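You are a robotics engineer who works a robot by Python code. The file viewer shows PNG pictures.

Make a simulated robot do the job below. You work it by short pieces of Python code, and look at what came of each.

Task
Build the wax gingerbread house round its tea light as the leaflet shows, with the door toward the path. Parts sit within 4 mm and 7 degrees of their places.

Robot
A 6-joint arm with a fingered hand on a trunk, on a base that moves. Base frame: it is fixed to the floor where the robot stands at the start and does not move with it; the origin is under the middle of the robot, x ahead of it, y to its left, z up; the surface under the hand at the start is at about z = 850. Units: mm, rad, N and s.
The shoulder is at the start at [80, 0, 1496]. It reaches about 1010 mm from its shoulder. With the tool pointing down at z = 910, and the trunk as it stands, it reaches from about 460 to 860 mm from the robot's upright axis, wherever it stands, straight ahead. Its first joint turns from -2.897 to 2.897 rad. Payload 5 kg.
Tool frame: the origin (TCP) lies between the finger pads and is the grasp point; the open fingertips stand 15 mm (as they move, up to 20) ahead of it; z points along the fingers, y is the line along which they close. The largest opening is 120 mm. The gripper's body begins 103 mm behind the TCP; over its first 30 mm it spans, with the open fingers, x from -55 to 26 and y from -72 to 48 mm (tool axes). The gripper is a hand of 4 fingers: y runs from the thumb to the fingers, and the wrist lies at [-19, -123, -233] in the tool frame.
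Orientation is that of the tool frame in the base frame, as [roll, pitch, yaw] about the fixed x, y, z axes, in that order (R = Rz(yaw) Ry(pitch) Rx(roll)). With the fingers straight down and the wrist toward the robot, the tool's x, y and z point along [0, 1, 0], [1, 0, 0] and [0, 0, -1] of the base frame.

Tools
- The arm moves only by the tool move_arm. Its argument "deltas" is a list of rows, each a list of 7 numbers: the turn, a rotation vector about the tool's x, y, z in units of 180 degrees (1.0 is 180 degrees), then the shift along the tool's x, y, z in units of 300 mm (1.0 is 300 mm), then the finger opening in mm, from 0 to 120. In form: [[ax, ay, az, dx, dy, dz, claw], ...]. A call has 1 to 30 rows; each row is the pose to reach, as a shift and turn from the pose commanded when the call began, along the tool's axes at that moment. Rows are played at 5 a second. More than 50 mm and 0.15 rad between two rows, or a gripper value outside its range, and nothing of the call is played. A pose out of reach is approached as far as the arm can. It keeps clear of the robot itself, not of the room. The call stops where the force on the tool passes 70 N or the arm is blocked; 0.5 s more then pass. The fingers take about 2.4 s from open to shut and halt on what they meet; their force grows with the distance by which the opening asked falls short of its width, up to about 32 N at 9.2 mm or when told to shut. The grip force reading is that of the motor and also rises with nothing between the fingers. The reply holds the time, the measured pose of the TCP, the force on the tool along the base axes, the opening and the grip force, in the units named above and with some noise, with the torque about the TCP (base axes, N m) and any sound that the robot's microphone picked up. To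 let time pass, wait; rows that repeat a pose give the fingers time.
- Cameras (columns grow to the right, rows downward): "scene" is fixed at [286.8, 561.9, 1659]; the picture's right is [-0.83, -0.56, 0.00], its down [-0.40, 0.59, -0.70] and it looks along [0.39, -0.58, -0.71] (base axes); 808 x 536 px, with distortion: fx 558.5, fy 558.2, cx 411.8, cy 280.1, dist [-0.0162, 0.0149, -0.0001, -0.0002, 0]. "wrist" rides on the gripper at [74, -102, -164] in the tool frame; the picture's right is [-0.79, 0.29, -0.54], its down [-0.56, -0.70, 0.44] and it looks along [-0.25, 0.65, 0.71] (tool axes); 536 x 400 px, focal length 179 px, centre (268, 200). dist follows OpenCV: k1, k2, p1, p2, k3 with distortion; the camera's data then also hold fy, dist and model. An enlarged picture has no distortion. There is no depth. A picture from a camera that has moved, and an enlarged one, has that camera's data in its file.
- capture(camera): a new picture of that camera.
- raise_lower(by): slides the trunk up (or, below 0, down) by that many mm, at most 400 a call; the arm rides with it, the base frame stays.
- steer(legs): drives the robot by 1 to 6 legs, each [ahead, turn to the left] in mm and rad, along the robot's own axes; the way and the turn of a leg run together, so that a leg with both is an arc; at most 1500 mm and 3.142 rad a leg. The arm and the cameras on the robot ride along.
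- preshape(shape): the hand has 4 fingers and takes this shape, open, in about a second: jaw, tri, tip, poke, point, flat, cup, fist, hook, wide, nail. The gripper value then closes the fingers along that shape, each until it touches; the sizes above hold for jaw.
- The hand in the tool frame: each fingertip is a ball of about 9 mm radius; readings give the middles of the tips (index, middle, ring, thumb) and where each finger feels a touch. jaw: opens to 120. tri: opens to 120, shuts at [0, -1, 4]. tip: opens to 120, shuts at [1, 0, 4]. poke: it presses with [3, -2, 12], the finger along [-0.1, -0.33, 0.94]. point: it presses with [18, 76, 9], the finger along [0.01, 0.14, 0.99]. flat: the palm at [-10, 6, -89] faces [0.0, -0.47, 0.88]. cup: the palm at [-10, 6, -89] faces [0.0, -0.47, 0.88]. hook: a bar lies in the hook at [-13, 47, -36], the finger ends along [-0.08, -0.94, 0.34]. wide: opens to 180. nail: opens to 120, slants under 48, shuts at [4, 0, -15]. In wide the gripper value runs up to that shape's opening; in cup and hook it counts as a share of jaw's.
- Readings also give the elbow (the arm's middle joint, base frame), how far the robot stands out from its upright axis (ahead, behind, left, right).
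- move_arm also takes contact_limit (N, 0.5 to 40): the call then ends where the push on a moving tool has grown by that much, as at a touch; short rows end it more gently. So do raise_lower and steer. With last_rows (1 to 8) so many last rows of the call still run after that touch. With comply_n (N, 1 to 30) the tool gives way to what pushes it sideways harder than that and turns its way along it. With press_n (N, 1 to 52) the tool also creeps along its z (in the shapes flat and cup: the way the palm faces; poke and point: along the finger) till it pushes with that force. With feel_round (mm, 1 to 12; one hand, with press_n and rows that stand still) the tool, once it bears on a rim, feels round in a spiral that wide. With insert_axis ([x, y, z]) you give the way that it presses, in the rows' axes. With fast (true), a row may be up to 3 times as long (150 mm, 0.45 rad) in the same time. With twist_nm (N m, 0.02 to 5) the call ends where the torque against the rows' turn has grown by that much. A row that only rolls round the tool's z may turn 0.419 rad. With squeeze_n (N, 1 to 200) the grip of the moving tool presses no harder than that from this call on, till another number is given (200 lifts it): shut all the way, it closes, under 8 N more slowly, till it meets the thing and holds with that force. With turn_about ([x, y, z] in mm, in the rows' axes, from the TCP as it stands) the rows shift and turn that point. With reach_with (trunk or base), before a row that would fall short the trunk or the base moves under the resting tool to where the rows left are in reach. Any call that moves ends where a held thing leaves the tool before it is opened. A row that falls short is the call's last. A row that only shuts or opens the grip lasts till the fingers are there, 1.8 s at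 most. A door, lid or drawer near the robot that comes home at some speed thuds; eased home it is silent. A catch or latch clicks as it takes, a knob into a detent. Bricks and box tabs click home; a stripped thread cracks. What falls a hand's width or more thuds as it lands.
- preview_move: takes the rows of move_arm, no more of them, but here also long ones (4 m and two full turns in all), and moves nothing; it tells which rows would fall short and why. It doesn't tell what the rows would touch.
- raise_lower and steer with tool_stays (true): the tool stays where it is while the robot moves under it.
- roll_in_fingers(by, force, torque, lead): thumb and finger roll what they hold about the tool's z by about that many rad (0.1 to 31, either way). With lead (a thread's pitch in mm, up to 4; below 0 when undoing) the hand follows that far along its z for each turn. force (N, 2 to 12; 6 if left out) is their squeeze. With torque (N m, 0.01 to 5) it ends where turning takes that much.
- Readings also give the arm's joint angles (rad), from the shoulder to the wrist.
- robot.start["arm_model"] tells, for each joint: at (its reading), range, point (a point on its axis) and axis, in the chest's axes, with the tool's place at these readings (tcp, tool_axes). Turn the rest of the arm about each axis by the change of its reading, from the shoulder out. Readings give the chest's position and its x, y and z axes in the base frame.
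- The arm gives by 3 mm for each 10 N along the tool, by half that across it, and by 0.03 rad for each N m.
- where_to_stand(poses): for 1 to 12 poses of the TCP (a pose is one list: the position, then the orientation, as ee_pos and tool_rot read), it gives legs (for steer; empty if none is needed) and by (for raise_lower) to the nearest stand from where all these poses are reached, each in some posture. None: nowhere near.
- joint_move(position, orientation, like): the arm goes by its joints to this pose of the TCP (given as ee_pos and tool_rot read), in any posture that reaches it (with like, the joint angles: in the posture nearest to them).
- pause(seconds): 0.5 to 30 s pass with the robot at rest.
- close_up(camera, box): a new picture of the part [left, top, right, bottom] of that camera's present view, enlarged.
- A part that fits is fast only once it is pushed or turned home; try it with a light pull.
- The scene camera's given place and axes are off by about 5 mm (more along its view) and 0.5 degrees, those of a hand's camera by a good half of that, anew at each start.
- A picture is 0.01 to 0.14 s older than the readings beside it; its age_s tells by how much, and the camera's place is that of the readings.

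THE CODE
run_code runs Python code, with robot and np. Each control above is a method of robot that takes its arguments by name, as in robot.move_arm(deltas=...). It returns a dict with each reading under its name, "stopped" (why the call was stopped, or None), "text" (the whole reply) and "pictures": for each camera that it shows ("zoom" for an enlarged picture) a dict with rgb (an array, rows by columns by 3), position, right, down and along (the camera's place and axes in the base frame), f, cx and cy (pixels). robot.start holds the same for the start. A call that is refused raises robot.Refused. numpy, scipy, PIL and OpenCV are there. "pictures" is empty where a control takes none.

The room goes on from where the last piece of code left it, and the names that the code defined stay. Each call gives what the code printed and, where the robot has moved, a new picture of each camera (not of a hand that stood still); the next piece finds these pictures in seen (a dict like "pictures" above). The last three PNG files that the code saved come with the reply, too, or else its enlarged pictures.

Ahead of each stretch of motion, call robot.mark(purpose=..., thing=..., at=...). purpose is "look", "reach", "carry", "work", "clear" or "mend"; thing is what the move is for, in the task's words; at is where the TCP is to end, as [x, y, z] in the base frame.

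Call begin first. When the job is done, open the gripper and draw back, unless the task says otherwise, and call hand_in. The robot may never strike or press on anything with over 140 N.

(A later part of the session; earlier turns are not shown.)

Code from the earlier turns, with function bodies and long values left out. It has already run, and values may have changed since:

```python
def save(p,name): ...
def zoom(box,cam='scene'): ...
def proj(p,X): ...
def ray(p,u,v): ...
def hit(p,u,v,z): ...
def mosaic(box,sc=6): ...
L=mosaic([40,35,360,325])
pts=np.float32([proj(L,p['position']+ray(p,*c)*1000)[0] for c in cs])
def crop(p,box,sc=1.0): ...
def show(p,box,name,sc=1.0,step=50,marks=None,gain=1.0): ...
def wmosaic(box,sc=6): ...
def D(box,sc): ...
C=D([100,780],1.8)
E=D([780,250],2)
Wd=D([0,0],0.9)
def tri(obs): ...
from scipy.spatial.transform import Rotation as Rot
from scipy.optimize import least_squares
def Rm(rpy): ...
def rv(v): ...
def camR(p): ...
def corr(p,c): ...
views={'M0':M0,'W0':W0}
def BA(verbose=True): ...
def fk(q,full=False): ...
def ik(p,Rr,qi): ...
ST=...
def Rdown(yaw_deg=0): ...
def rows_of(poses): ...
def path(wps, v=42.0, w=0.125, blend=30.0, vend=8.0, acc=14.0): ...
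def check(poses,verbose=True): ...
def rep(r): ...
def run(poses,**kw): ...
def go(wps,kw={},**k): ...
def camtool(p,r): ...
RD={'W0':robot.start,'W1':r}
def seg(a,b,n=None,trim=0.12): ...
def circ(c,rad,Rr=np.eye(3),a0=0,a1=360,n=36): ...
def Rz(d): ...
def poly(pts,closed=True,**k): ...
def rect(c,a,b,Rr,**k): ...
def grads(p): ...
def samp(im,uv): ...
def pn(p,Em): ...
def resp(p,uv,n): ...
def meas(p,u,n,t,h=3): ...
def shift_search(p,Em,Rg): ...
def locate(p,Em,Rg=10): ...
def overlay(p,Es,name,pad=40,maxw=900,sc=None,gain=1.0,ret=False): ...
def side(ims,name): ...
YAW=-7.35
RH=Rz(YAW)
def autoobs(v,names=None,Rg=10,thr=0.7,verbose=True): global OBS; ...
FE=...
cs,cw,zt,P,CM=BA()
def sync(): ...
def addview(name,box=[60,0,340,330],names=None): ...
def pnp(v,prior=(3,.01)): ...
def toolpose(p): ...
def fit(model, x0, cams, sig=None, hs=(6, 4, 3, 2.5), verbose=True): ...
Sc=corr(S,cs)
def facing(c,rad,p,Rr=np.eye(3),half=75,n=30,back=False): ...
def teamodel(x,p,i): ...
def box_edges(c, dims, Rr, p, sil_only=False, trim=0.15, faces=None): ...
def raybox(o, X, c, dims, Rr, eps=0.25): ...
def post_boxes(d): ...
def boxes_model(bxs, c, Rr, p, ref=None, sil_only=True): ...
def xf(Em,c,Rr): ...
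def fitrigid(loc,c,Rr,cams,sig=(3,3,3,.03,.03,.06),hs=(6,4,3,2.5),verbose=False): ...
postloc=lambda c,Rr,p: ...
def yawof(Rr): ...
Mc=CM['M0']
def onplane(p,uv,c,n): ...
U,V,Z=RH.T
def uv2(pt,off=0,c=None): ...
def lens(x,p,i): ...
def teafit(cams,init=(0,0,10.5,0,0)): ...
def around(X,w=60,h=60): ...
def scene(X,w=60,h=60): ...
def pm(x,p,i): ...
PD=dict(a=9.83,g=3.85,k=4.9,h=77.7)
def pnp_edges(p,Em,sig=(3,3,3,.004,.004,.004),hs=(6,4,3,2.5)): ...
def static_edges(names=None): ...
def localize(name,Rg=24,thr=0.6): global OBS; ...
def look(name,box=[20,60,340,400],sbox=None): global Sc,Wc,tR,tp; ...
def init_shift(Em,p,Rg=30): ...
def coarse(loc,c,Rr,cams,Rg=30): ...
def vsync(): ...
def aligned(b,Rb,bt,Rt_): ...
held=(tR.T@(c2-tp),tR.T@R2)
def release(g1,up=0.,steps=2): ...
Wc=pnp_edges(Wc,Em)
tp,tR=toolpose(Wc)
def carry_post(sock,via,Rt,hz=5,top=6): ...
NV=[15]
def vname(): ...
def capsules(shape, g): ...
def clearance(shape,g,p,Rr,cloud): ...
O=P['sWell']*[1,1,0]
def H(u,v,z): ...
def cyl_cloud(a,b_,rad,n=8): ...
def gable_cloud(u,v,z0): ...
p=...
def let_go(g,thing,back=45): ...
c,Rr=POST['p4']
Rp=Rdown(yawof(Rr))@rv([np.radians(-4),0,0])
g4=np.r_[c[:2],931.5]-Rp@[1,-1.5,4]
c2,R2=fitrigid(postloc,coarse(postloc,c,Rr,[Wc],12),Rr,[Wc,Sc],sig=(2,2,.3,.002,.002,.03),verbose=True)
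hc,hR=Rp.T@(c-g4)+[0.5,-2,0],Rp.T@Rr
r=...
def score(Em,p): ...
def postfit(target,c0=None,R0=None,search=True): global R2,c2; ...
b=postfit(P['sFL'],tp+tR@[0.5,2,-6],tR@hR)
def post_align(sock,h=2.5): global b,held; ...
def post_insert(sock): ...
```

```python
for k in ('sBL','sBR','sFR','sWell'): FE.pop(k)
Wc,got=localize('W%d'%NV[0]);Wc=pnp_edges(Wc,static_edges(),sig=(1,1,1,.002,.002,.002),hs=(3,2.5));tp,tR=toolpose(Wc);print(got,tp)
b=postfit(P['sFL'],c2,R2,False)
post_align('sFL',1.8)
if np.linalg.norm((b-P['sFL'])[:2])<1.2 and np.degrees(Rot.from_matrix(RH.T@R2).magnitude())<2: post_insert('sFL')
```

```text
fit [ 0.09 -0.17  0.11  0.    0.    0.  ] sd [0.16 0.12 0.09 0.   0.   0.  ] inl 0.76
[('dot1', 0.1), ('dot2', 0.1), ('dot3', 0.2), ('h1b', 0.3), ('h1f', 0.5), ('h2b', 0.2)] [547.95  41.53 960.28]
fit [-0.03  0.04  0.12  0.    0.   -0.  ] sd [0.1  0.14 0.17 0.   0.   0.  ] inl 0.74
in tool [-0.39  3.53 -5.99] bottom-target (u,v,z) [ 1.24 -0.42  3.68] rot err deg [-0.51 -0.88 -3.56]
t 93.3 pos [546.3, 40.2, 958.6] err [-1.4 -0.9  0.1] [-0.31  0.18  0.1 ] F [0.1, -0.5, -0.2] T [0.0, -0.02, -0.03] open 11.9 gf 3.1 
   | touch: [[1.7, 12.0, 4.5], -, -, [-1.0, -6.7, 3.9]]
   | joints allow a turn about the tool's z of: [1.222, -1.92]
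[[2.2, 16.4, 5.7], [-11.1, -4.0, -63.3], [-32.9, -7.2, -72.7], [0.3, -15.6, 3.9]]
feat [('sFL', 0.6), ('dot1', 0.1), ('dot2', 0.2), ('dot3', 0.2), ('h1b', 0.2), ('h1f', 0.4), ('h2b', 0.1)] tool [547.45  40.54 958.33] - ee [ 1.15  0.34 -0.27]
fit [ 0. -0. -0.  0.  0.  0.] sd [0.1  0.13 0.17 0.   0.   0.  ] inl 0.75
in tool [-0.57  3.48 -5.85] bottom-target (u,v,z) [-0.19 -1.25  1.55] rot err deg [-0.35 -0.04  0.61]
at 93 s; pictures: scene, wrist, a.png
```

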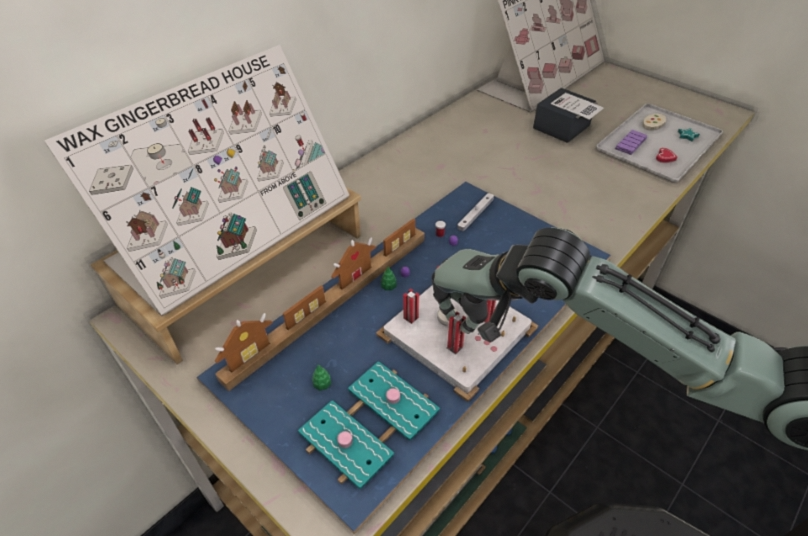

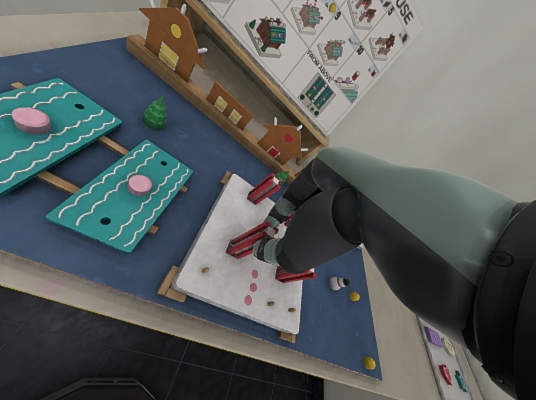

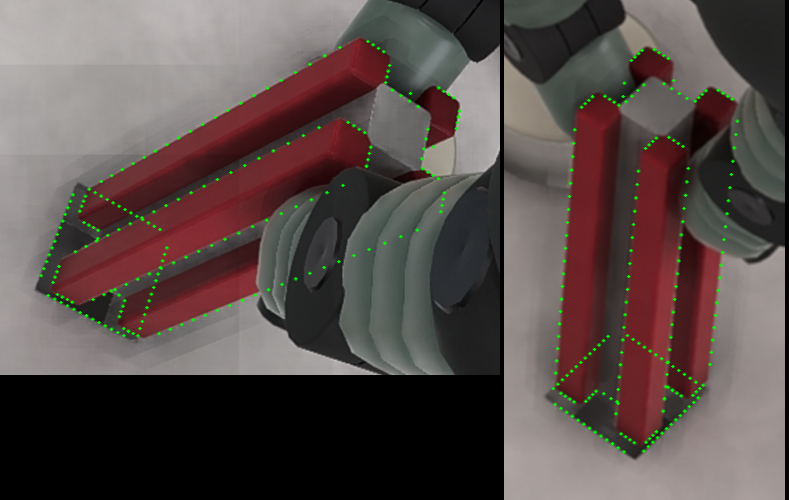

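```python
R2_=R2.copy();R2=RH.copy()
post_insert('sFL')
```

```text
t 95.8 pos [546.0, 41.2, 940.6] err [0. 0. 0.] [0. 0. 0.] F [1.4, -0.3, 1.7] T [0.0, -0.02, -0.03] open 12.7 gf 3.4 STOP stopped in row 10: the force on the tool changed by as much as was asked; the commanded pose now lies on the row's line, as far along as the tool got
   | touch: [[2.8, 13.7, 5.5], -, -, [-0.2, -6.9, 3.6]]
   | joints allow a turn about the tool's z of: [1.396, -1.92]
   | stopped in row 10: the force on the tool changed by as much as was asked; the commanded pose now lies on the row's line, as far along as the tool got
feat [('dot1', 0.1), ('dot2', 0.1), ('dot3', 0.1), ('h1b', 0.2), ('h1f', 0.3), ('h2b', 0.1)] tool [547.79  41.51 940.43] - ee [ 1.79  0.31 -0.17]
went down 17.893505828763637 from 1.5466379945083872
at 96 s; pictures: scene, wrist, a.png
```

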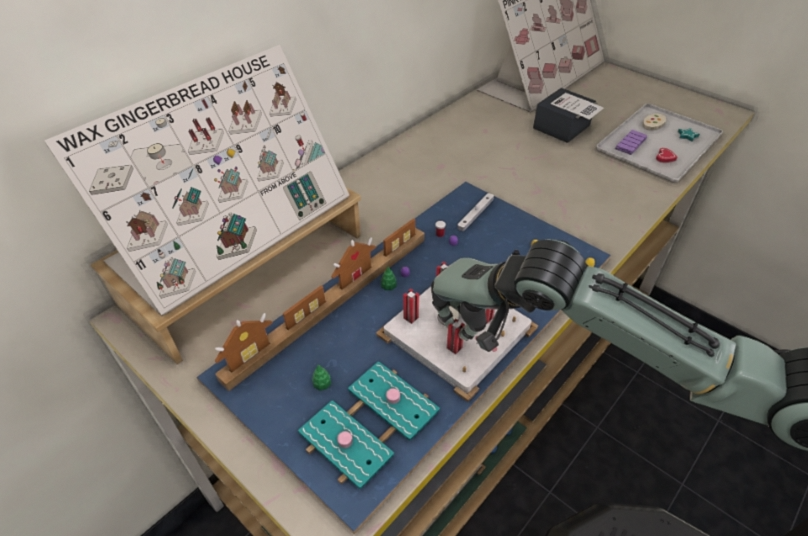

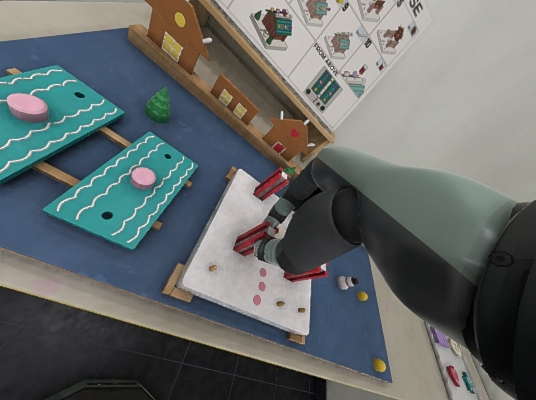

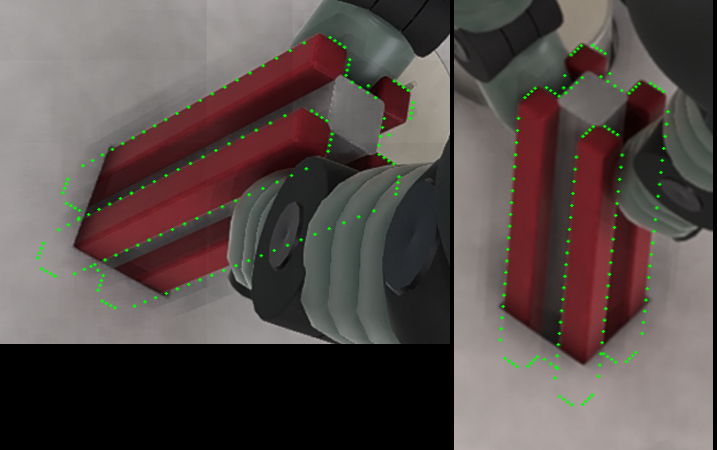

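```python
FE.pop('sFL')
def huv(X): return np.r_[(X-O)@U,(X-O)@V,X[2]]
for k,a,bb in (('foot',E(447,320),Wd(835,565)),('shelf',(594/.58,92/.58),Wd(853,403)),('leaf corner',(554/.58,88/.58),Wd(845,357))):
    X,res=tri([(CM['M0'],a),(CM['W0'],bb)]);print(k,huv(X),np.array(res))
X,res=tri([(corr(L,cs),proj(L,p['position']+ray(p,544,28)*1000)[0] if False else pts[1]),(CM['W1'],(0,0))]) if False else (None,None)
# wall model: local frame x = normal, y = length, z = up ; origin top centre
WD=dict(t=6.0,l=88.7,h=62.5)
def wallloc(c,Rr,p,zmin=-1e9):
    Em=boxes_model([(np.array([0,0,-WD['h']/2]),[WD['t'],WD['l'],WD['h']])],c,Rr,p,sil_only=False)
    return Em[(Em[:,:3]@Rr.T+c)[:,2]>zmin]
wallrack=lambda c,Rr,p:wallloc(c,Rr,p,889)
WALL={}
for k,v0,vs in (('L',166.3,['M0','W1','W2','W9','W23','W28']),('R',-83.8,['M0','W0','W6','W10','W14','W19'])):
    cams=[CM[v] for v in vs if v in CM];c=H(195.6,v0,926.8);Ls=[wallrack(c,RH,p) for p in cams]
    def wm(x,p,i):
        Lc=Ls[i].copy();Lc[:,0]*=x[6]/WD['t'];Lc[:,1]*=x[7]/WD['l'];return xf(Lc,c+x[:3],rv(x[3:6])@RH)
    x=fit(wm,[0,0,0,0,0,0,6,88.7],cams,[2,2,2,.03,.03,.02,1,2]);WALL[k]=(c+x[:3],rv(x[3:6])@RH);print(k,huv(WALL[k][0]),np.degrees(RH.T@x[3:6]))
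side([overlay(CM[v],[xf(wallrack(*WALL[k],CM[v]),*WALL[k])],'',maxw=480,pad=20,ret=True) for k,v in (('L','M0'),('R','M0'),('R','W10'))],'a.png')
```

```text
foot [308.43 -69.64 845.71] [0.78 0.78]
shelf [297.62 -79.21 959.55] [0.89 0.89]
leaf corner [310.94 -60.33 967.04] [1.45 1.45]
fit [ 0.41 -0.74 -1.59 -0.   -0.02  0.    5.73 88.57] sd [0.05 0.03 0.04 0.   0.   0.   0.06 0.05] inl 0.90
L [196.1  165.62 925.21] [-0.08 -1.1   0.05]
fit [ 0.53 -1.5  -1.54 -0.   -0.01  0.    5.8  88.74] sd [0.06 0.02 0.06 0.   0.   0.   0.04 0.04] inl 0.70
R [196.32 -85.22 925.26] [-0.06 -0.72  0.14]
at 96 s; pictures: a.png
```

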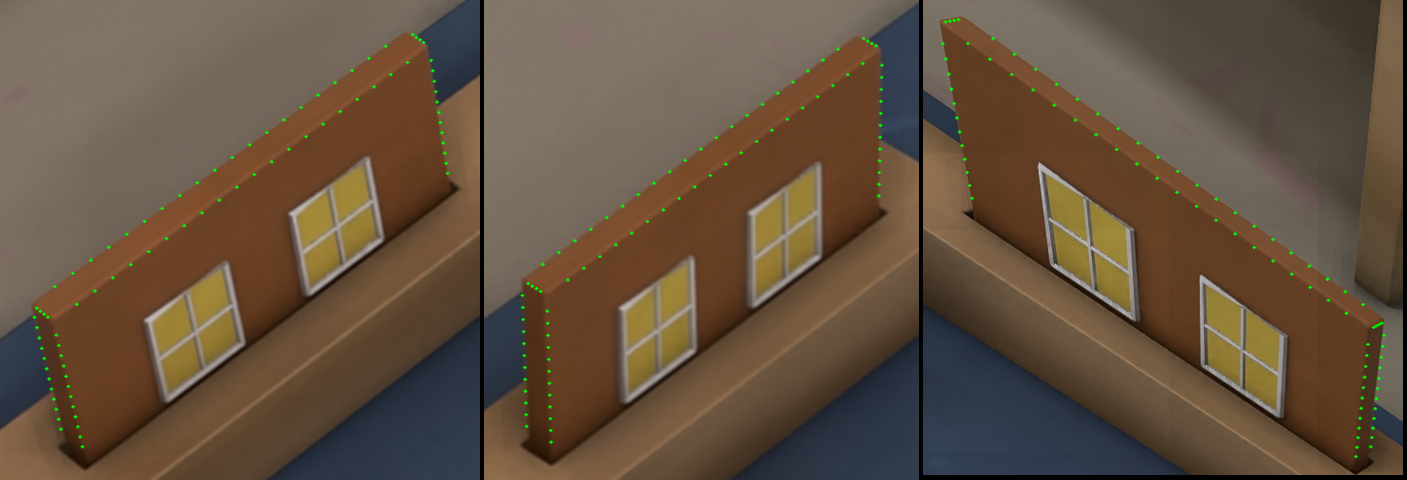

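```python
WD=dict(t=5.85,l=88.65,h=62.0)
r=let_go(34,'corner post');p0=tp.copy();R0=tR.copy()
c,Rr=WALL['L'];Rp=Rdown(YAW);gw=c+[0,0,-9+4]
robot.mark(purpose='reach',thing='side wall',at=gw.tolist())
mid=gw-35*U+[0,0,75]
r=go([(p0+[0,0,55],R0,40),(mid,Rp,60)],blend=28)
r=robot.preshape(shape='tri');ST['g']=120;rep(r);print(r['fingertips'])
look(vname(),[20,30,340,400],[370,235,530,385])
PL={}
for s in ('BL','BR','FL','FR'):
    loc=lambda c,Rr,p:(lambda Em:Em[Em[:,2]>-61])(postloc(c,Rr,p))
    PL[s]=fitrigid(loc,P['s'+s]+[0,0,62.3],RH,[Sc],sig=(1,1,.3,.02,.02,.03),verbose=True);print(s,RH.T@(PL[s][0]-P['s'+s]),np.degrees(Rot.from_matrix(RH.T@PL[s][1]).as_rotvec()))
overlay(Sc,[xf(loc(*PL[s],Sc),*PL[s]) for s in PL],'a.png',maxw=800)
overlay(Wc,[xf(wallrack(c,Rr,Wc),c,Rr)],'b.png',maxw=500,pad=60)
```

```text
t 97.3 pos [546.0, 41.2, 940.2] err [-1.8 -0.3 -0.2] [-0.19  0.24  0.04] F [-0.1, -0.5, -1.0] T [-0.02, 0.0, 0.03] open 32.3 gf 0.1 
   | mean force: [0.1, 0.05, 0.14]
   | joints allow a turn about the tool's z of: [1.396, -1.92]
t 99.8 pos [775.6, 132.0, 995.9] err [-0.3 -1.1  0.7] [-0.07 -0.08  0.37] F [1.2, -0.1, 0.2] T [0.01, 0.01, -0.01] open 58.9 gf 0.0 
   | joints allow a turn about the tool's z of: [1.222, -1.571]
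t 100.7 pos [775.5, 132.1, 995.4] err [-0.4 -1.   0.2] [-0.01 -0.09  0.14] F [-0.5, 0.0, -0.2] T [0.0, 0.01, -0.01] open 109.7 gf 0.1 
[[11.1, 67.2, 4.7], [-10.3, 60.5, 5.3], [-33.1, -8.5, -65.5], [-0.2, -67.8, 2.5]]
feat [('h1b', 0.0), ('h2b', 0.0)] tool [777.06 133.53 995.53] - ee [1.56 1.43 0.13]
fit [ 3.97 -6.13 -8.2  -0.02 -0.01  0.01] sd [0.93 1.37 1.81 0.01 0.01 0.  ] inl 0.99
BL [ 4.72 -5.57 54.1 ] [-1.02 -0.84  0.59]
fit [-0.16  0.23 -0.12 -0.01 -0.    0.  ] sd [0.19 0.32 0.36 0.01 0.01 0.01] inl 0.71
BR [-0.19  0.2  62.18] [-0.57 -0.3   0.26]
fit [ 2.63 -5.07 -7.58 -0.01 -0.    0.03] sd [0.61 1.2  1.62 0.01 0.   0.  ] inl 0.94
FL [ 3.26 -4.69 54.72] [-0.44 -0.15  1.56]
fit [ 0.03  0.34 -0.27 -0.01 -0.    0.01] sd [0.29 0.7  0.81 0.01 0.   0.  ] inl 0.98
FR [-0.02  0.34 62.03] [-0.65 -0.33  0.59]
at 101 s; pictures: scene, wrist, a.png, b.png
```

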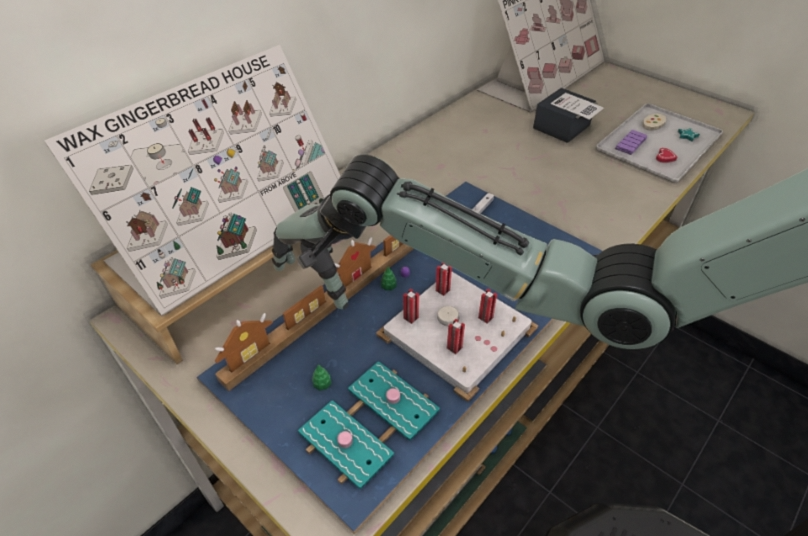

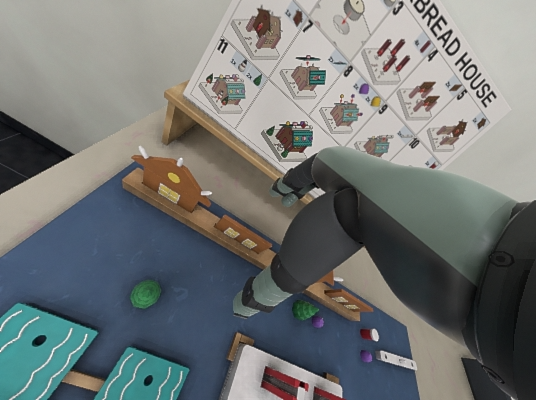

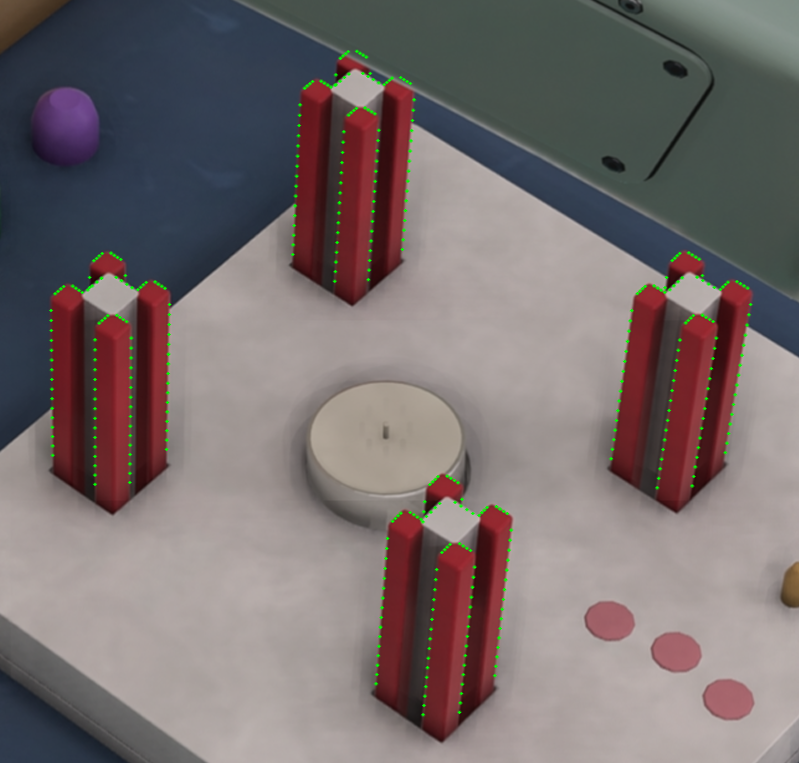

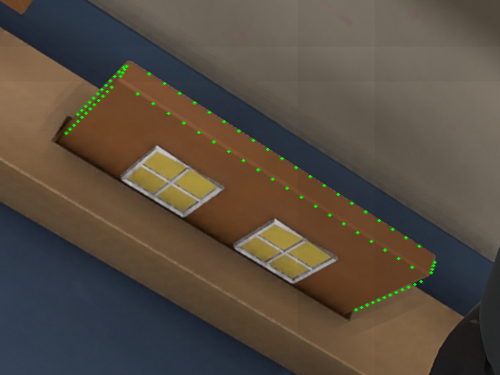

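```python
def fit(model,x0,cams,sig=None,hs=(6,4,3,2.5),verbose=True):
    x=np.array(x0,float);x0=x.copy()
    for h in hs:
        T=[]
        for i,p in enumerate(cams):
            Em=model(x,p,i);u,n,t=pn(p,Em);m,ok=meas(p,u,n,t,h);T.append((u+n*m[:,None],n,ok))
        k=max(1,h/2.5)*0.6
        raw=lambda x:np.concatenate([((proj(p,model(x,p,i)[:,:3])-T[i][0])*T[i][1]).sum(1)*T[i][2] for i,p in enumerate(cams)])
        def f(x):
            e=raw(x);rr=np.sign(e)*k*np.sqrt(np.log1p((e/k)**2))/1.2
            return np.r_[rr,(x-x0)/np.array(sig)] if sig is not None else rr
        s=least_squares(f,x,x_scale='jac');x=s.x
    oks=np.concatenate([t[2] for t in T]);e=raw(x)
    sd=np.sqrt(np.diag(np.linalg.pinv(s.jac.T@s.jac)))
    if verbose: print('fit',x,'sd',sd,'inl %.2f'%((np.abs(e)<1)&oks).mean())
    return x
for s in PL:
    PL[s]=fitrigid(loc,P['s'+s]+[0,0,62.3],RH,[Sc],sig=(1,1,.1,.02,.02,.03));print(s,RH.T@(PL[s][0]-P['s'+s]),np.degrees(Rot.from_matrix(RH.T@PL[s][1]).as_rotvec()))
x=fit(lambda x,p,i:circ(x[:3],18.06,rv([x[3],x[4],0]),n=72),np.r_[P['sWell']+[0.6,0,10.1],0,0],[Sc],[1,1,.3,.1,.1]);print('tea',x[:3]-P['sWell'],np.degrees(x[3:]))
vsync();c,Rr=WALL['L'];Rp=Rdown(YAW);gw=c+[0,0,-5]+0.5*U
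ps=path([(gw+[0,0,32],Rp,24),(gw,Rp,24)],v=11,vend=6,blend=20);ps=[(a,b_,24) for a,b_,g in ps];print(len(ps))
r=run(ps);print(r['fingertips'])
look(vname(),[20,30,340,400],None)
c2,R2=fitrigid(wallrack,coarse(wallrack,c,Rr,[Wc],14),Rr,[Wc],sig=(2,2,1,.005,.005,.005),verbose=True);print(tR.T@(c2-tp),c2-c)
overlay(Wc,[xf(wallrack(c2,R2,Wc),c2,R2)],'b.png',maxw=600,pad=90)
```

```text
BL [-0.25 -0.   62.29] [-0.29 -0.3   0.58]
BR [-0.26  0.28 62.29] [-0.23 -0.06  0.27]
FL [-0.26  0.48 62.29] [-0.01  0.03  1.56]
FR [-0.13  0.53 62.29] [-0.36 -0.18  0.58]
fit [596.26 -10.67 895.3    0.02   0.07] sd [0.14 0.23 0.29 0.01 0.01] inl 0.92
tea [ 1.37 -0.15 10.13] [1.19 3.98]
9
t 103.2 pos [807.7, 126.4, 918.9] err [-3.4 -2.2 -1.3] [ 0.11  0.37 -0.2 ] F [0.4, -0.1, -0.5] T [-0.03, 0.01, -0.03] open 25.0 gf 0.2 
   | joints allow a turn about the tool's z of: [0.698, -0.873]
[[11.0, 19.8, 5.3], [-12.0, 20.2, 4.0], [-33.3, -8.6, -64.5], [1.0, -23.1, 3.3]]
feat [] tool [808.26 126.88 920.3 ] - ee [0.56 0.48 1.4 ]
fit [-0.1  -0.05  0.09 -0.    0.   -0.  ] sd [0.57 0.25 0.91 0.   0.   0.  ] inl 0.54
[ 1.11  0.91 -4.96] [-1.23 -0.81  0.05]
at 103 s; pictures: scene, wrist, b.png
```

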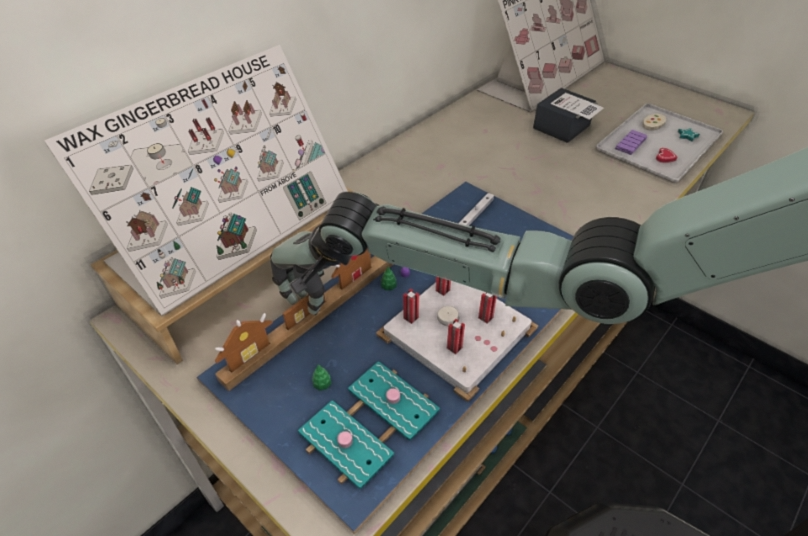

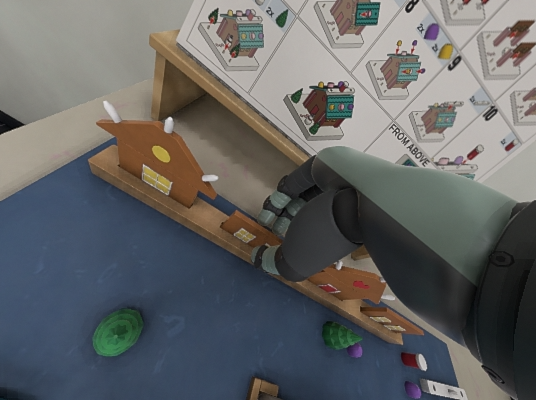

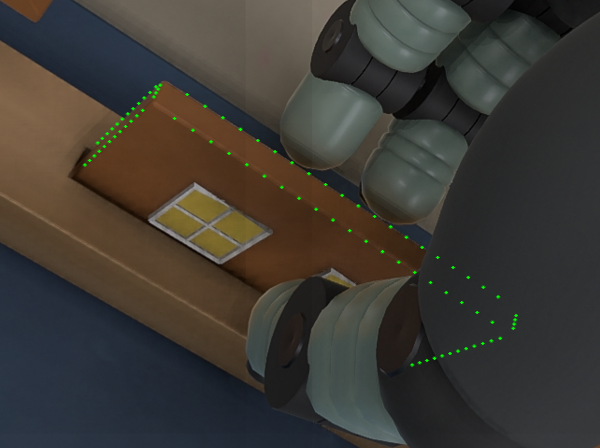

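```python
def teatilt(cams,verbose=False):
    x=fit(lambda x,p,i:circ(x[:3],18.1,rv(x[3]*U+x[4]*V),n=90),np.r_[P['sWell']+[0.9,0,10.1],0,0.03],cams,[1,1,.15,.1,.1],hs=(5,3,2),verbose=verbose)
    return x
ims=[]
for v in ('W8','W9','W11','W12','W13','W15','W17','W19','W20','W21'):
    x=teatilt([CM[v]]);print(v,RD[v]['time_s'],RH.T@(x[:3]-P['sWell']),np.degrees(x[3:]))
    if v in('W12','W21'): ims.append(overlay(CM[v],[circ(x[:3],18.1,rv(x[3]*U+x[4]*V)),circ(P['sWell'],19.65)],'',maxw=450,pad=20,ret=True))
S=scene(P['sWell']+[0,0,8],50,40);x=teatilt([S],True);print('now',RH.T@(x[:3]-P['sWell']),np.degrees(x[3:]))
ims.append(overlay(S,[circ(x[:3],18.1,rv(x[3]*U+x[4]*V)),circ(P['sWell'],19.65)],'',maxw=450,pad=20,ret=True));side(ims,'a.png')
TEA=[(ST['last']['time_s'],S)]
```

```text
W8 21.9 [ 0.75  0.23 10.1 ] [-0.09 -1.43]
W9 24.1 [ 0.72  0.15 10.12] [ 0.69 -1.48]
W11 32.6 [ 0.54  0.5  10.15] [-3.67 -4.55]
W12 33.5 [ 0.56  0.48 10.16] [-4.73 -4.69]
W13 36.2 [ 0.98  0.29 10.15] [-2.04  0.84]
W15 63.3 [ 1.27  0.13 10.1 ] [0.12 2.29]
W17 66.9 [ 1.16  0.17 10.1 ] [-0.59  1.11]
W19 76.8 [ 1.09  0.21 10.11] [-0.06  1.4 ]
W20 77.8 [ 1.12  0.25 10.11] [-0.33  1.3 ]
W21 80.5 [ 1.14  0.24 10.11] [-0.24  1.57]
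fit [596.31 -10.79 895.27   0.02   0.07] sd [0.09 0.13 0.15 0.01 0.01] inl 0.93
now [ 1.44 -0.09 10.1 ] [0.86 4.26]
at 103 s; pictures: a.png
```

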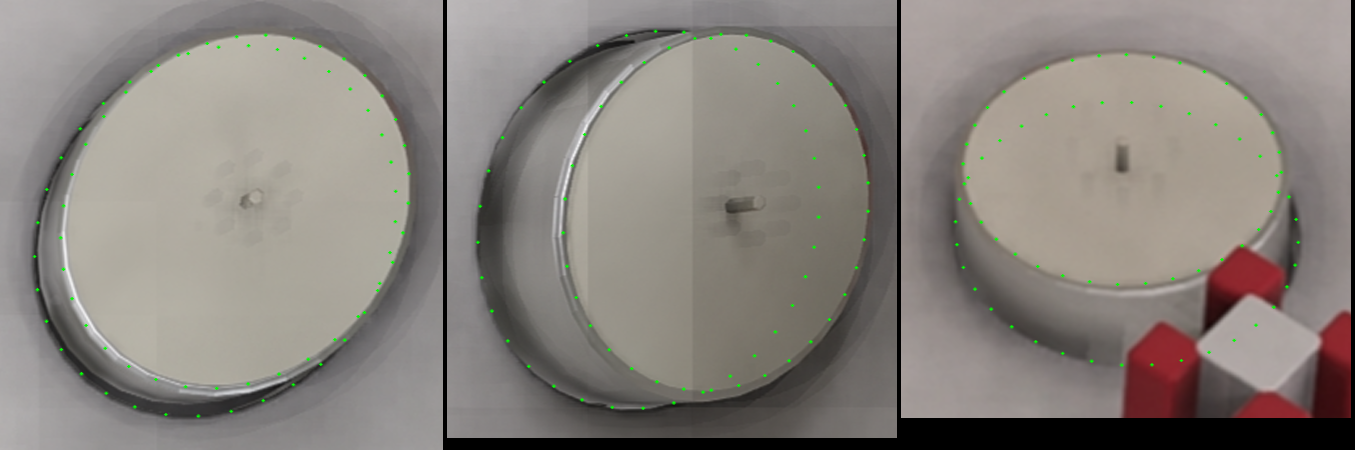

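```python
vsync();Rp=tR.copy();gw=tp+tR@[1.1,2.0,0]
r=run([(gw,Rp,20)]);r=run([(gw,Rp,0)],squeeze_n=9);print(r['fingertips'])
hc,hR=Rp.T@(c2-gw),Rp.T@R2
SL=(PL['BL'][0]+PL['FL'][0])/2;SR=(PL['BR'][0]+PL['FR'][0])/2
print(huv(SL),huv(SR))
if r['opening']<10 and r['grasp_force']>2:
    RW=Rz(90)@RH;Rpl=Rz(90)@Rdown(YAW)
    hov=SL+[0,0,62+7]-Rpl@hc
    robot.mark(purpose='carry',thing='side wall',at=(hov-[0,0,69]).tolist())
    r=go([(gw+[0,0,50],Rp,0),(gw+[-45,-10,105],Rz(18)@Rp,0),(hov+[0,0,18],Rpl,0),(hov,Rpl,0)],blend=16);print(r['fingertips'])
    look(vname(),sbox=around(SL+[0,0,55],130,140))
    c2,R2=tp+tR@hc,tR@hR
    side([overlay(p,[xf(wallloc(c2,R2,p),c2,R2)]+[xf(loc(*PL[s],p),*PL[s]) for s in ('BL','FL')],'',maxw=750,pad=30,ret=True) for p in (Wc,Sc)],'a.png')
```

```text
t 103.9 pos [809.6, 128.5, 919.7] err [-0.8  0.8 -0.6] [-0.14  0.03 -0.1 ] F [0.7, -0.9, 0.0] T [0.02, 0.03, 0.01] open 24.5 gf 5.2 
   | joints allow a turn about the tool's z of: [0.698, -0.873]
t 105.2 pos [809.5, 128.4, 919.3] err [-0.9  0.7 -1. ] [-0.14  0.03 -0.1 ] F [1.1, 0.6, -0.6] T [0.02, -0.01, -0.01] open 1.9 gf 9.3 
   | mean force: [-0.17, -0.03, 0.27]
   | touch: [[12.3, 2.6, 4.5], [-11.1, 3.3, 4.4], -, [-0.4, -3.1, 3.7]]
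   | joints allow a turn about the tool's z of: [0.698, -0.873]
[[12.0, 9.7, 5.3], [-11.2, 9.6, 4.9], [-33.3, -7.9, -67.6], [-0.3, -11.2, 3.1]]
[ -0.28  45.4  947.45] [ -0.12 -44.83 947.45]
t 109.2 pos [601.4, 36.8, 1009.7] err [ 0.8  1.2 -1.8] [-0.04  0.41 -0.36] F [-0.9, 0.0, -0.4] T [0.0, -0.03, 0.03] open 0.5 gf 8.7 
   | touch: [[10.6, 1.5, 4.6], [-11.2, 2.9, 4.2], -, [0.0, -3.1, 4.3]]
   | joints allow a turn about the tool's z of: [2.793, -0.175]
[[11.8, 10.0, 5.3], [-11.2, 9.6, 4.9], [-32.6, -5.4, -77.7], [-0.3, -11.2, 3.1]]
feat [('dot1', 0.1), ('dot2', 0.0), ('dot3', 0.1), ('h1b', 0.1), ('h1f', 0.1), ('h2b', 0.1), ('h2f', 0.0)] tool [ 600.7    35.84 1011.17] - ee [-0.7  -0.96  1.47]
at 109 s; pictures: scene, wrist, a.png
```

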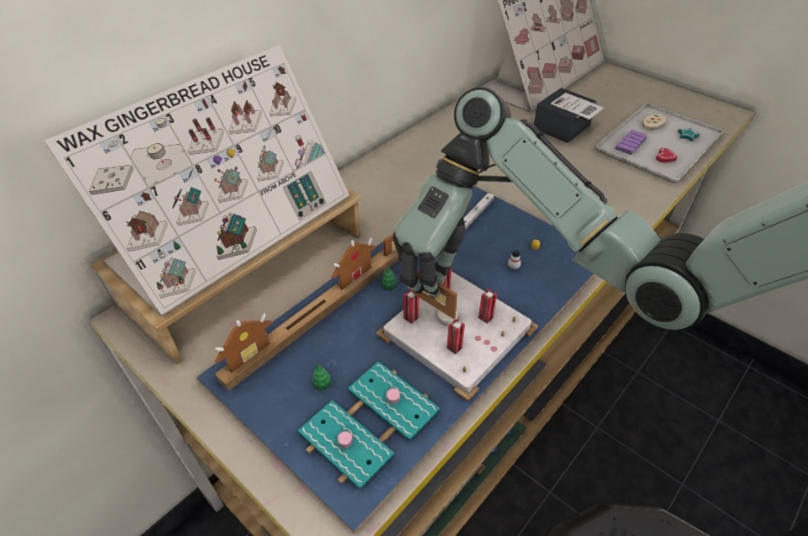

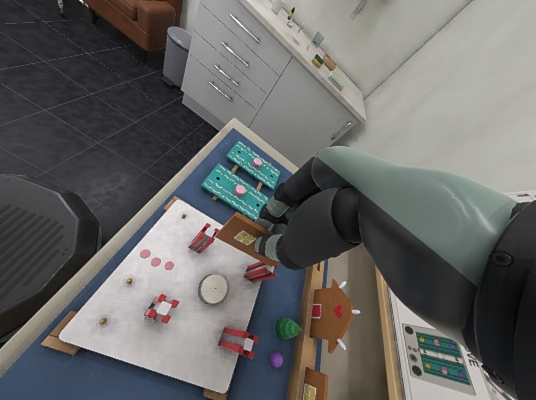

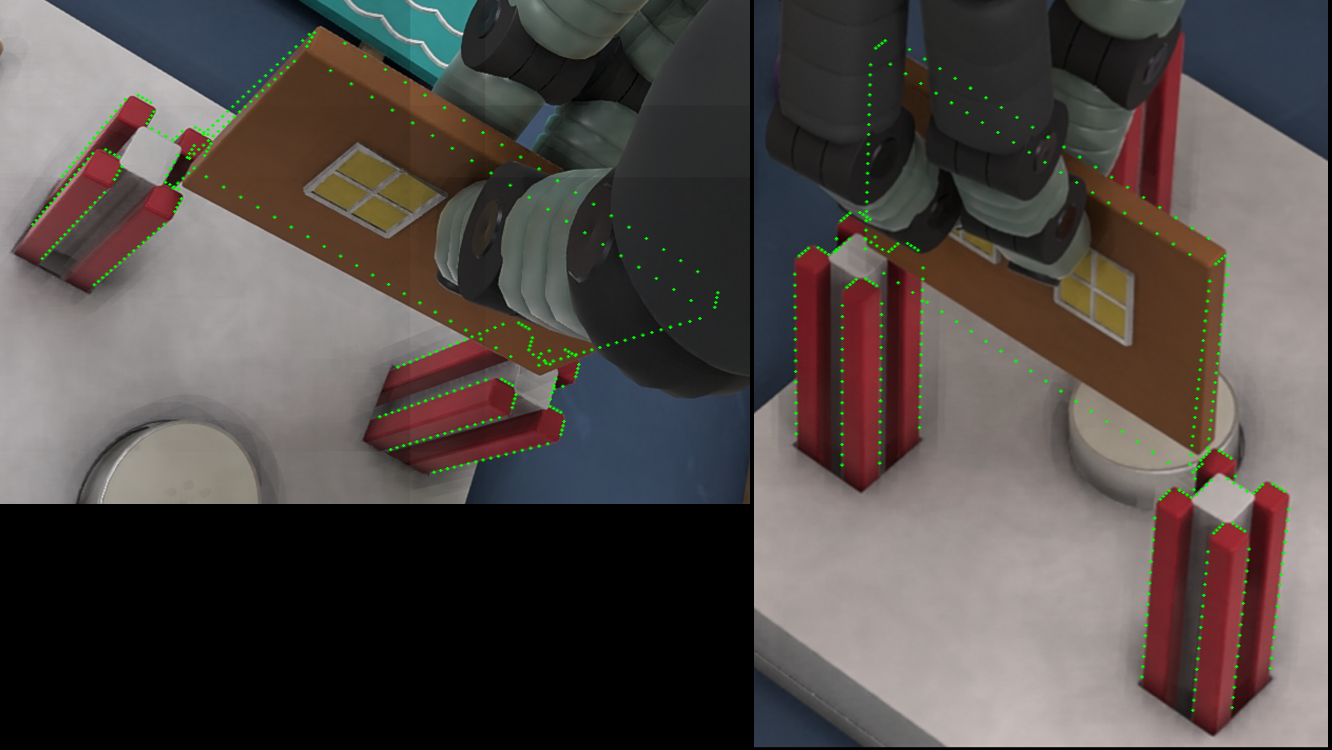

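```python
def inlocal(p,uv,c,Rr,xl):
    return Rr.T@(onplane(p,uv,c+Rr[:,0]*xl,Rr[:,0])-c)
print([inlocal(Mc,q,*WALL['L'],-3.5).round(1) for q in (C(944,160),C(1035,96),C(1054,186),C(967,251),C(1104,42),C(1208,73),C(1125,133))])
print([inlocal(Mc,q,*WALL['R'],-3.5).round(1) for q in (E(864,370),E(944,316),E(946,418),E(868,474),E(1002,268),E(1080,214),E(1081,315),E(1005,371))])
def yz_rect(xl,y0,y1,z0,z1,**k): return poly([np.array([xl,y,z]) for y,z in ((y0,z0),(y1,z0),(y1,z1),(y0,z1))],**k)
WIN=dict(y0=9.4,y1=28.9,z0=-37.6,z1=-18.0,x=3.5)
def wallloc(c,Rr,p,zmin=-1e9):
    Em=boxes_model([(np.array([0,0,-WD['h']/2]),[WD['t'],WD['l'],WD['h']])],c,Rr,p,sil_only=False)
    s=np.sign((p['position']-c)@Rr[:,0])
    Em=np.vstack([Em]+[yz_rect(s*WIN['x'],k*WIN['y0'],k*WIN['y1'],WIN['z0'],WIN['z1'],n=6) for k in (1,-1)])
    return Em[(Em[:,:3]@Rr.T+c)[:,2]>zmin]
def handmask(p,X,shape,g,pad=1.5):
    # samples hidden by the hand (capsule model)
    o=tR.T@(p['position']-tp);Xl=(X-tp)@tR;hid=np.zeros(len(X),bool);d1=o-Xl;Ln=np.linalg.norm(d1,axis=1);d1=d1/Ln[:,None]
    for a,b_,rad in capsules(shape,g)[:-1]:
        for t in np.linspace(0,1,max(2,int(np.linalg.norm(b_-a)/5))):
            q=a+(b_-a)*t-Xl;s=(q*d1).sum(1);hid|=(s>0)&(s<Ln-45)&(np.linalg.norm(q-s[:,None]*d1,axis=1)<rad+pad)
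    return hid
def unhid(loc):
    def f(c,Rr,p):
        Em=loc(c,Rr,p);return Em[~handmask(p,Em[:,:3]@Rr.T+c,ST['last']['shape'],ST['last']['opening'])]
    return f
def objfit(loc,c0,R0,grid=((0,),(0,),(0,)),pivot=None,cams=None,Rg=22,sig=(3,3,3,.05,.05,.05),top=4):
    cams=cams or [Wc,Sc];best=[];pv=c0 if pivot is None else pivot
    sc=lambda c,Rr:sum(score(xf(loc(c,Rr,p),c,Rr),p) for p in cams)
    for a in grid[0]:
      for b_ in grid[1]:
        for g in grid[2]:
            dR=rv(R0@np.radians([a,b_,g]));Rr=dR@R0;c=coarse(loc,pv+dR@(c0-pv),Rr,cams,Rg);best.append((sc(c,Rr),c,Rr))
    best.sort(key=lambda t:-t[0]);res=[]
    for _,c,Rr in best[:top]:
        for it in range(2): c,Rr=fitrigid(loc,c,Rr,cams,sig=sig)
        res.append((sc(c,Rr),c,Rr))
    _,c,Rr=max(res,key=lambda t:t[0]);return fitrigid(loc,c,Rr,cams,sig=sig,hs=(3,2.5),verbose=True)
def wallfit(loc,c0,R0,target,Rt_,hgt,posts,grid=((0,),(0,),(0,)),maxw=620):
    global c2,R2,b
    c2,R2=objfit(unhid(loc),c0,R0,grid);b=c2-R2[:,2]*hgt
    print('in tool',tR.T@(c2-tp),'bottom-target (u,v,z)',RH.T@(b-target),'rot err deg (u,v,z)',RH.T@np.degrees(Rot.from_matrix(R2@Rt_.T).as_rotvec()))
    side([overlay(p,[xf(unhid(loc)(c2,R2,p),c2,R2)]+[xf(postloc(*PL[s],p),*PL[s]) for s in posts],'',maxw=maxw,pad=20,ret=True) for p in (Wc,Sc)],'a.png')
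wallfit(wallloc,tp+tR@hc,tR@hR,SL,RW,62,('BL','FL'),((0,),(-12,-8,-4,0,4,8,12),(-3,0,3)))
```

```text
[array([ -3.5,  26.4, -15.2]), array([ -3.5,   7.3, -15.9]), array([ -3.5,   7. , -39.4]), array([ -3.5,  25.8, -39.4]), array([ -3.5,  -7.7, -15.3]), array([ -3.5, -27.1, -40.1]), array([ -3.5,  -8.6, -39.5])]
[array([ -3.5,  26.4, -14.9]), array([ -3.5,   6.8, -16.1]), array([ -3.5,   6.4, -39.7]), array([ -3.5,  25.8, -39.1]), array([ -3.5,  -7.6, -15. ]), array([ -3.5, -27.4, -15.9]), array([ -3.5, -28. , -39.4]), array([ -3.5,  -8.5, -39.1])]
fit [ 0.01  0.01 -0.02  0.    0.    0.  ] sd [0.07 0.09 0.09 0.   0.   0.  ] inl 0.58
in tool [ 0.01  0.63 -6.3 ] bottom-target (u,v,z) [ 1.58 -1.49  8.13] rot err deg (u,v,z) [-3.22 -1.27  1.53]
at 109 s; pictures: a.png
```

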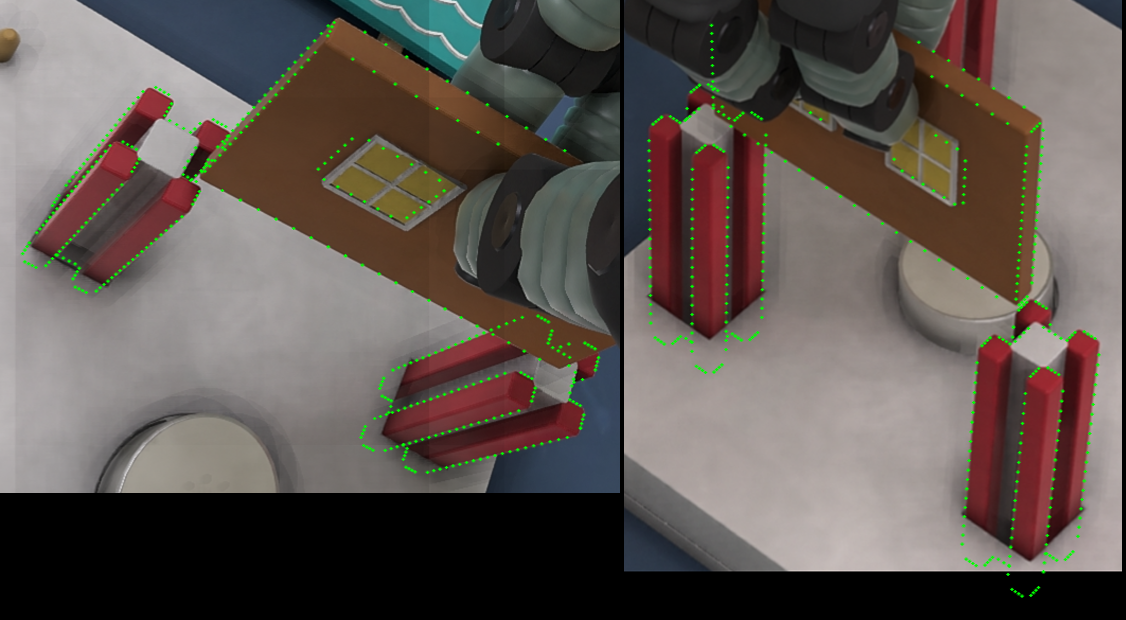

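```python
WIN=dict(y0=7.4,y1=26.7,z0=-39.3,z1=-15.5,x=3.5)
wallfit(wallloc,c2,R2,SL,RW,62,('BL','FL'))
def wall_align(loc,target,Rt_,hgt,posts,h=2.5,rot=True,sb=None):
    vsync();p1,R1=aligned(b,R2,target+[0,0,h],Rt_ if rot else R2);held=(tR.T@(c2-tp),tR.T@R2)
    r=go([(p1,R1,0)],v=12,vend=4,w=0.06)
    look(vname(),sbox=sb or around(target+[0,0,40],130,140))
    wallfit(loc,tp+tR@held[0],tR@held[1],target,Rt_,hgt,posts)
wall_align(wallloc,SL,RW,62,('BL','FL'))
```

```text
fit [ 0.01  0.   -0.01  0.    0.    0.  ] sd [0.07 0.08 0.09 0.   0.   0.  ] inl 0.67
in tool [-0.04  0.7  -6.18] bottom-target (u,v,z) [ 1.51 -1.43  8.01] rot err deg (u,v,z) [-3.23 -1.15  1.65]
t 109.9 pos [600.6, 34.5, 1005.3] err [ 0.5  0.3 -0.4] [-0.16 -0.08  0.31] F [0.1, -0.3, 0.1] T [0.0, 0.03, 0.0] open 0.4 gf 8.8 
   | touch: [[12.0, 2.7, 4.7], [-11.0, 3.1, 4.3], -, [0.6, -3.8, 3.4]]
   | joints allow a turn about the tool's z of: [2.793, -0.175]
feat [('dot1', 0.2), ('dot2', 0.0), ('dot3', 0.1), ('h1b', 0.0), ('h1f', 0.2), ('h2b', 0.2), ('h2f', 0.0)] tool [ 600.28   33.65 1006.14] - ee [-0.32 -0.85  0.84]
fit [ 0.02  0.   -0.01  0.    0.    0.  ] sd [0.07 0.08 0.08 0.   0.   0.  ] inl 0.69
in tool [ 0.05  0.25 -6.32] bottom-target (u,v,z) [-1.4   0.06  3.04] rot err deg (u,v,z) [0.94 1.38 0.38]
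at 110 s; pictures: scene, wrist, a.png
```

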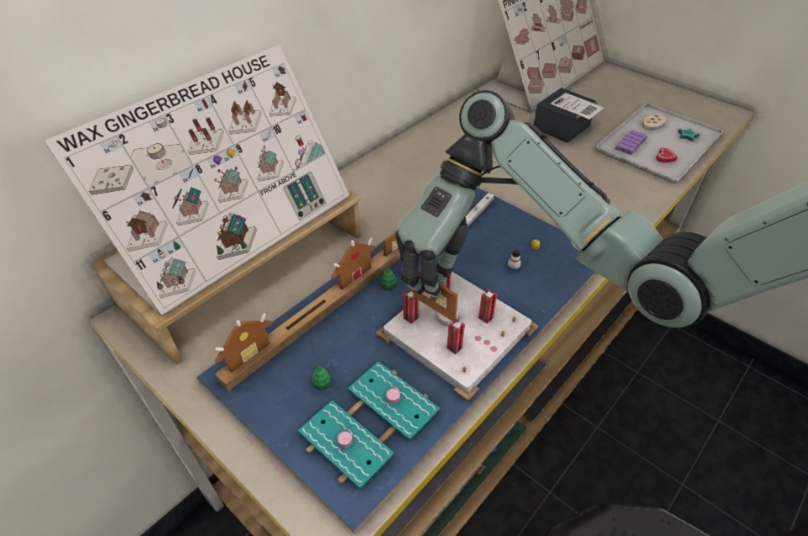

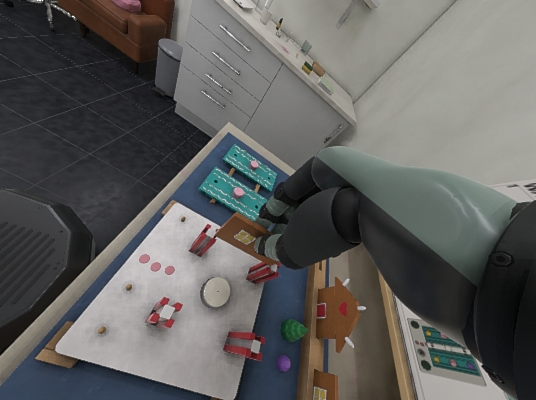

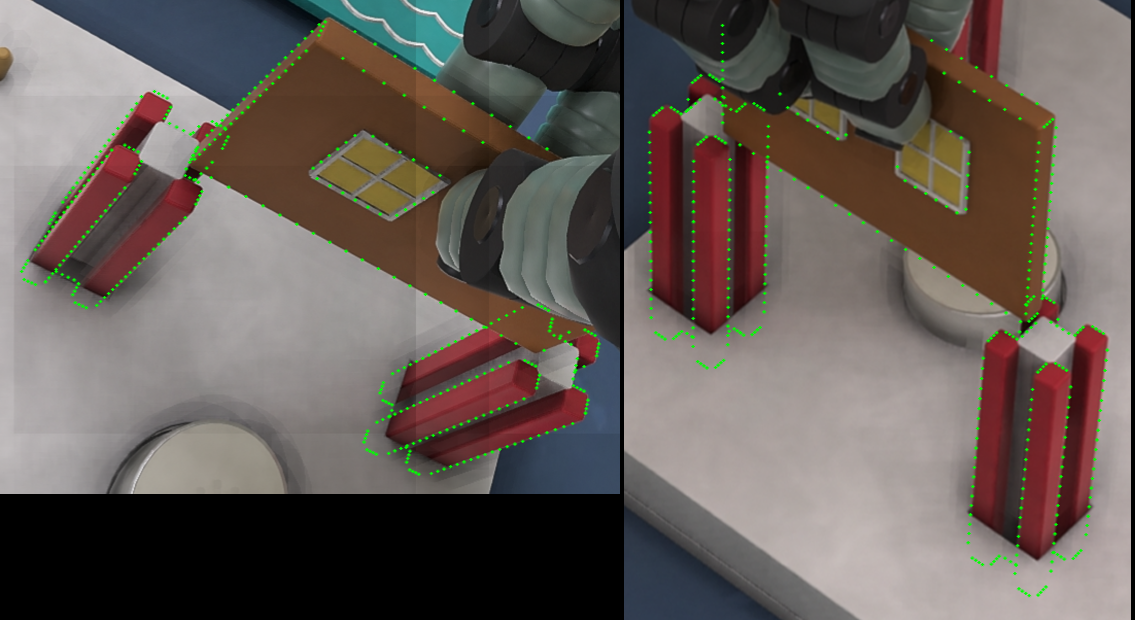

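```python
va,vb='W%d'%(NV[0]-1),'W%d'%NV[0]
bx=[1150,880,1600,1260]
a=crop(views[va],bx,1.6)['rgb'];b_=crop(views[vb],bx,1.6)['rgb']
d=np.dstack([a[...,0],b_[...,0],b_[...,0]]);side([np.clip(d*1.6,0,255).astype(np.uint8),b_],'a.png')
ul=unhid(wallloc)
for cams in ([Wc],[Sc],[Wc,Sc]):
    c_,R_=fitrigid(ul,c2,R2,cams,sig=(1,1,1,.05,.05,.05),hs=(3,2.5),verbose=True);print(RH.T@(c_-R_[:,2]*62-SL),RH.T@np.degrees(Rot.from_matrix(R_@RW.T).as_rotvec()))
```

```text
fit [-0.   -0.04 -0.    0.   -0.   -0.  ] sd [0.16 0.36 0.54 0.   0.   0.  ] inl 0.83
[-1.4   0.09  3.04] [1.02 1.38 0.36]
fit [ 0.26  0.05 -0.2  -0.01  0.    0.01] sd [0.32 0.57 0.71 0.   0.   0.  ] inl 0.65
[-1.09 -0.76  2.83] [0.12 1.33 0.66]
fit [ 0.  0. -0. -0.  0.  0.] sd [0.07 0.08 0.08 0.   0.   0.  ] inl 0.69
[-1.4   0.06  3.04] [0.94 1.38 0.38]
at 110 s; pictures: a.png
```

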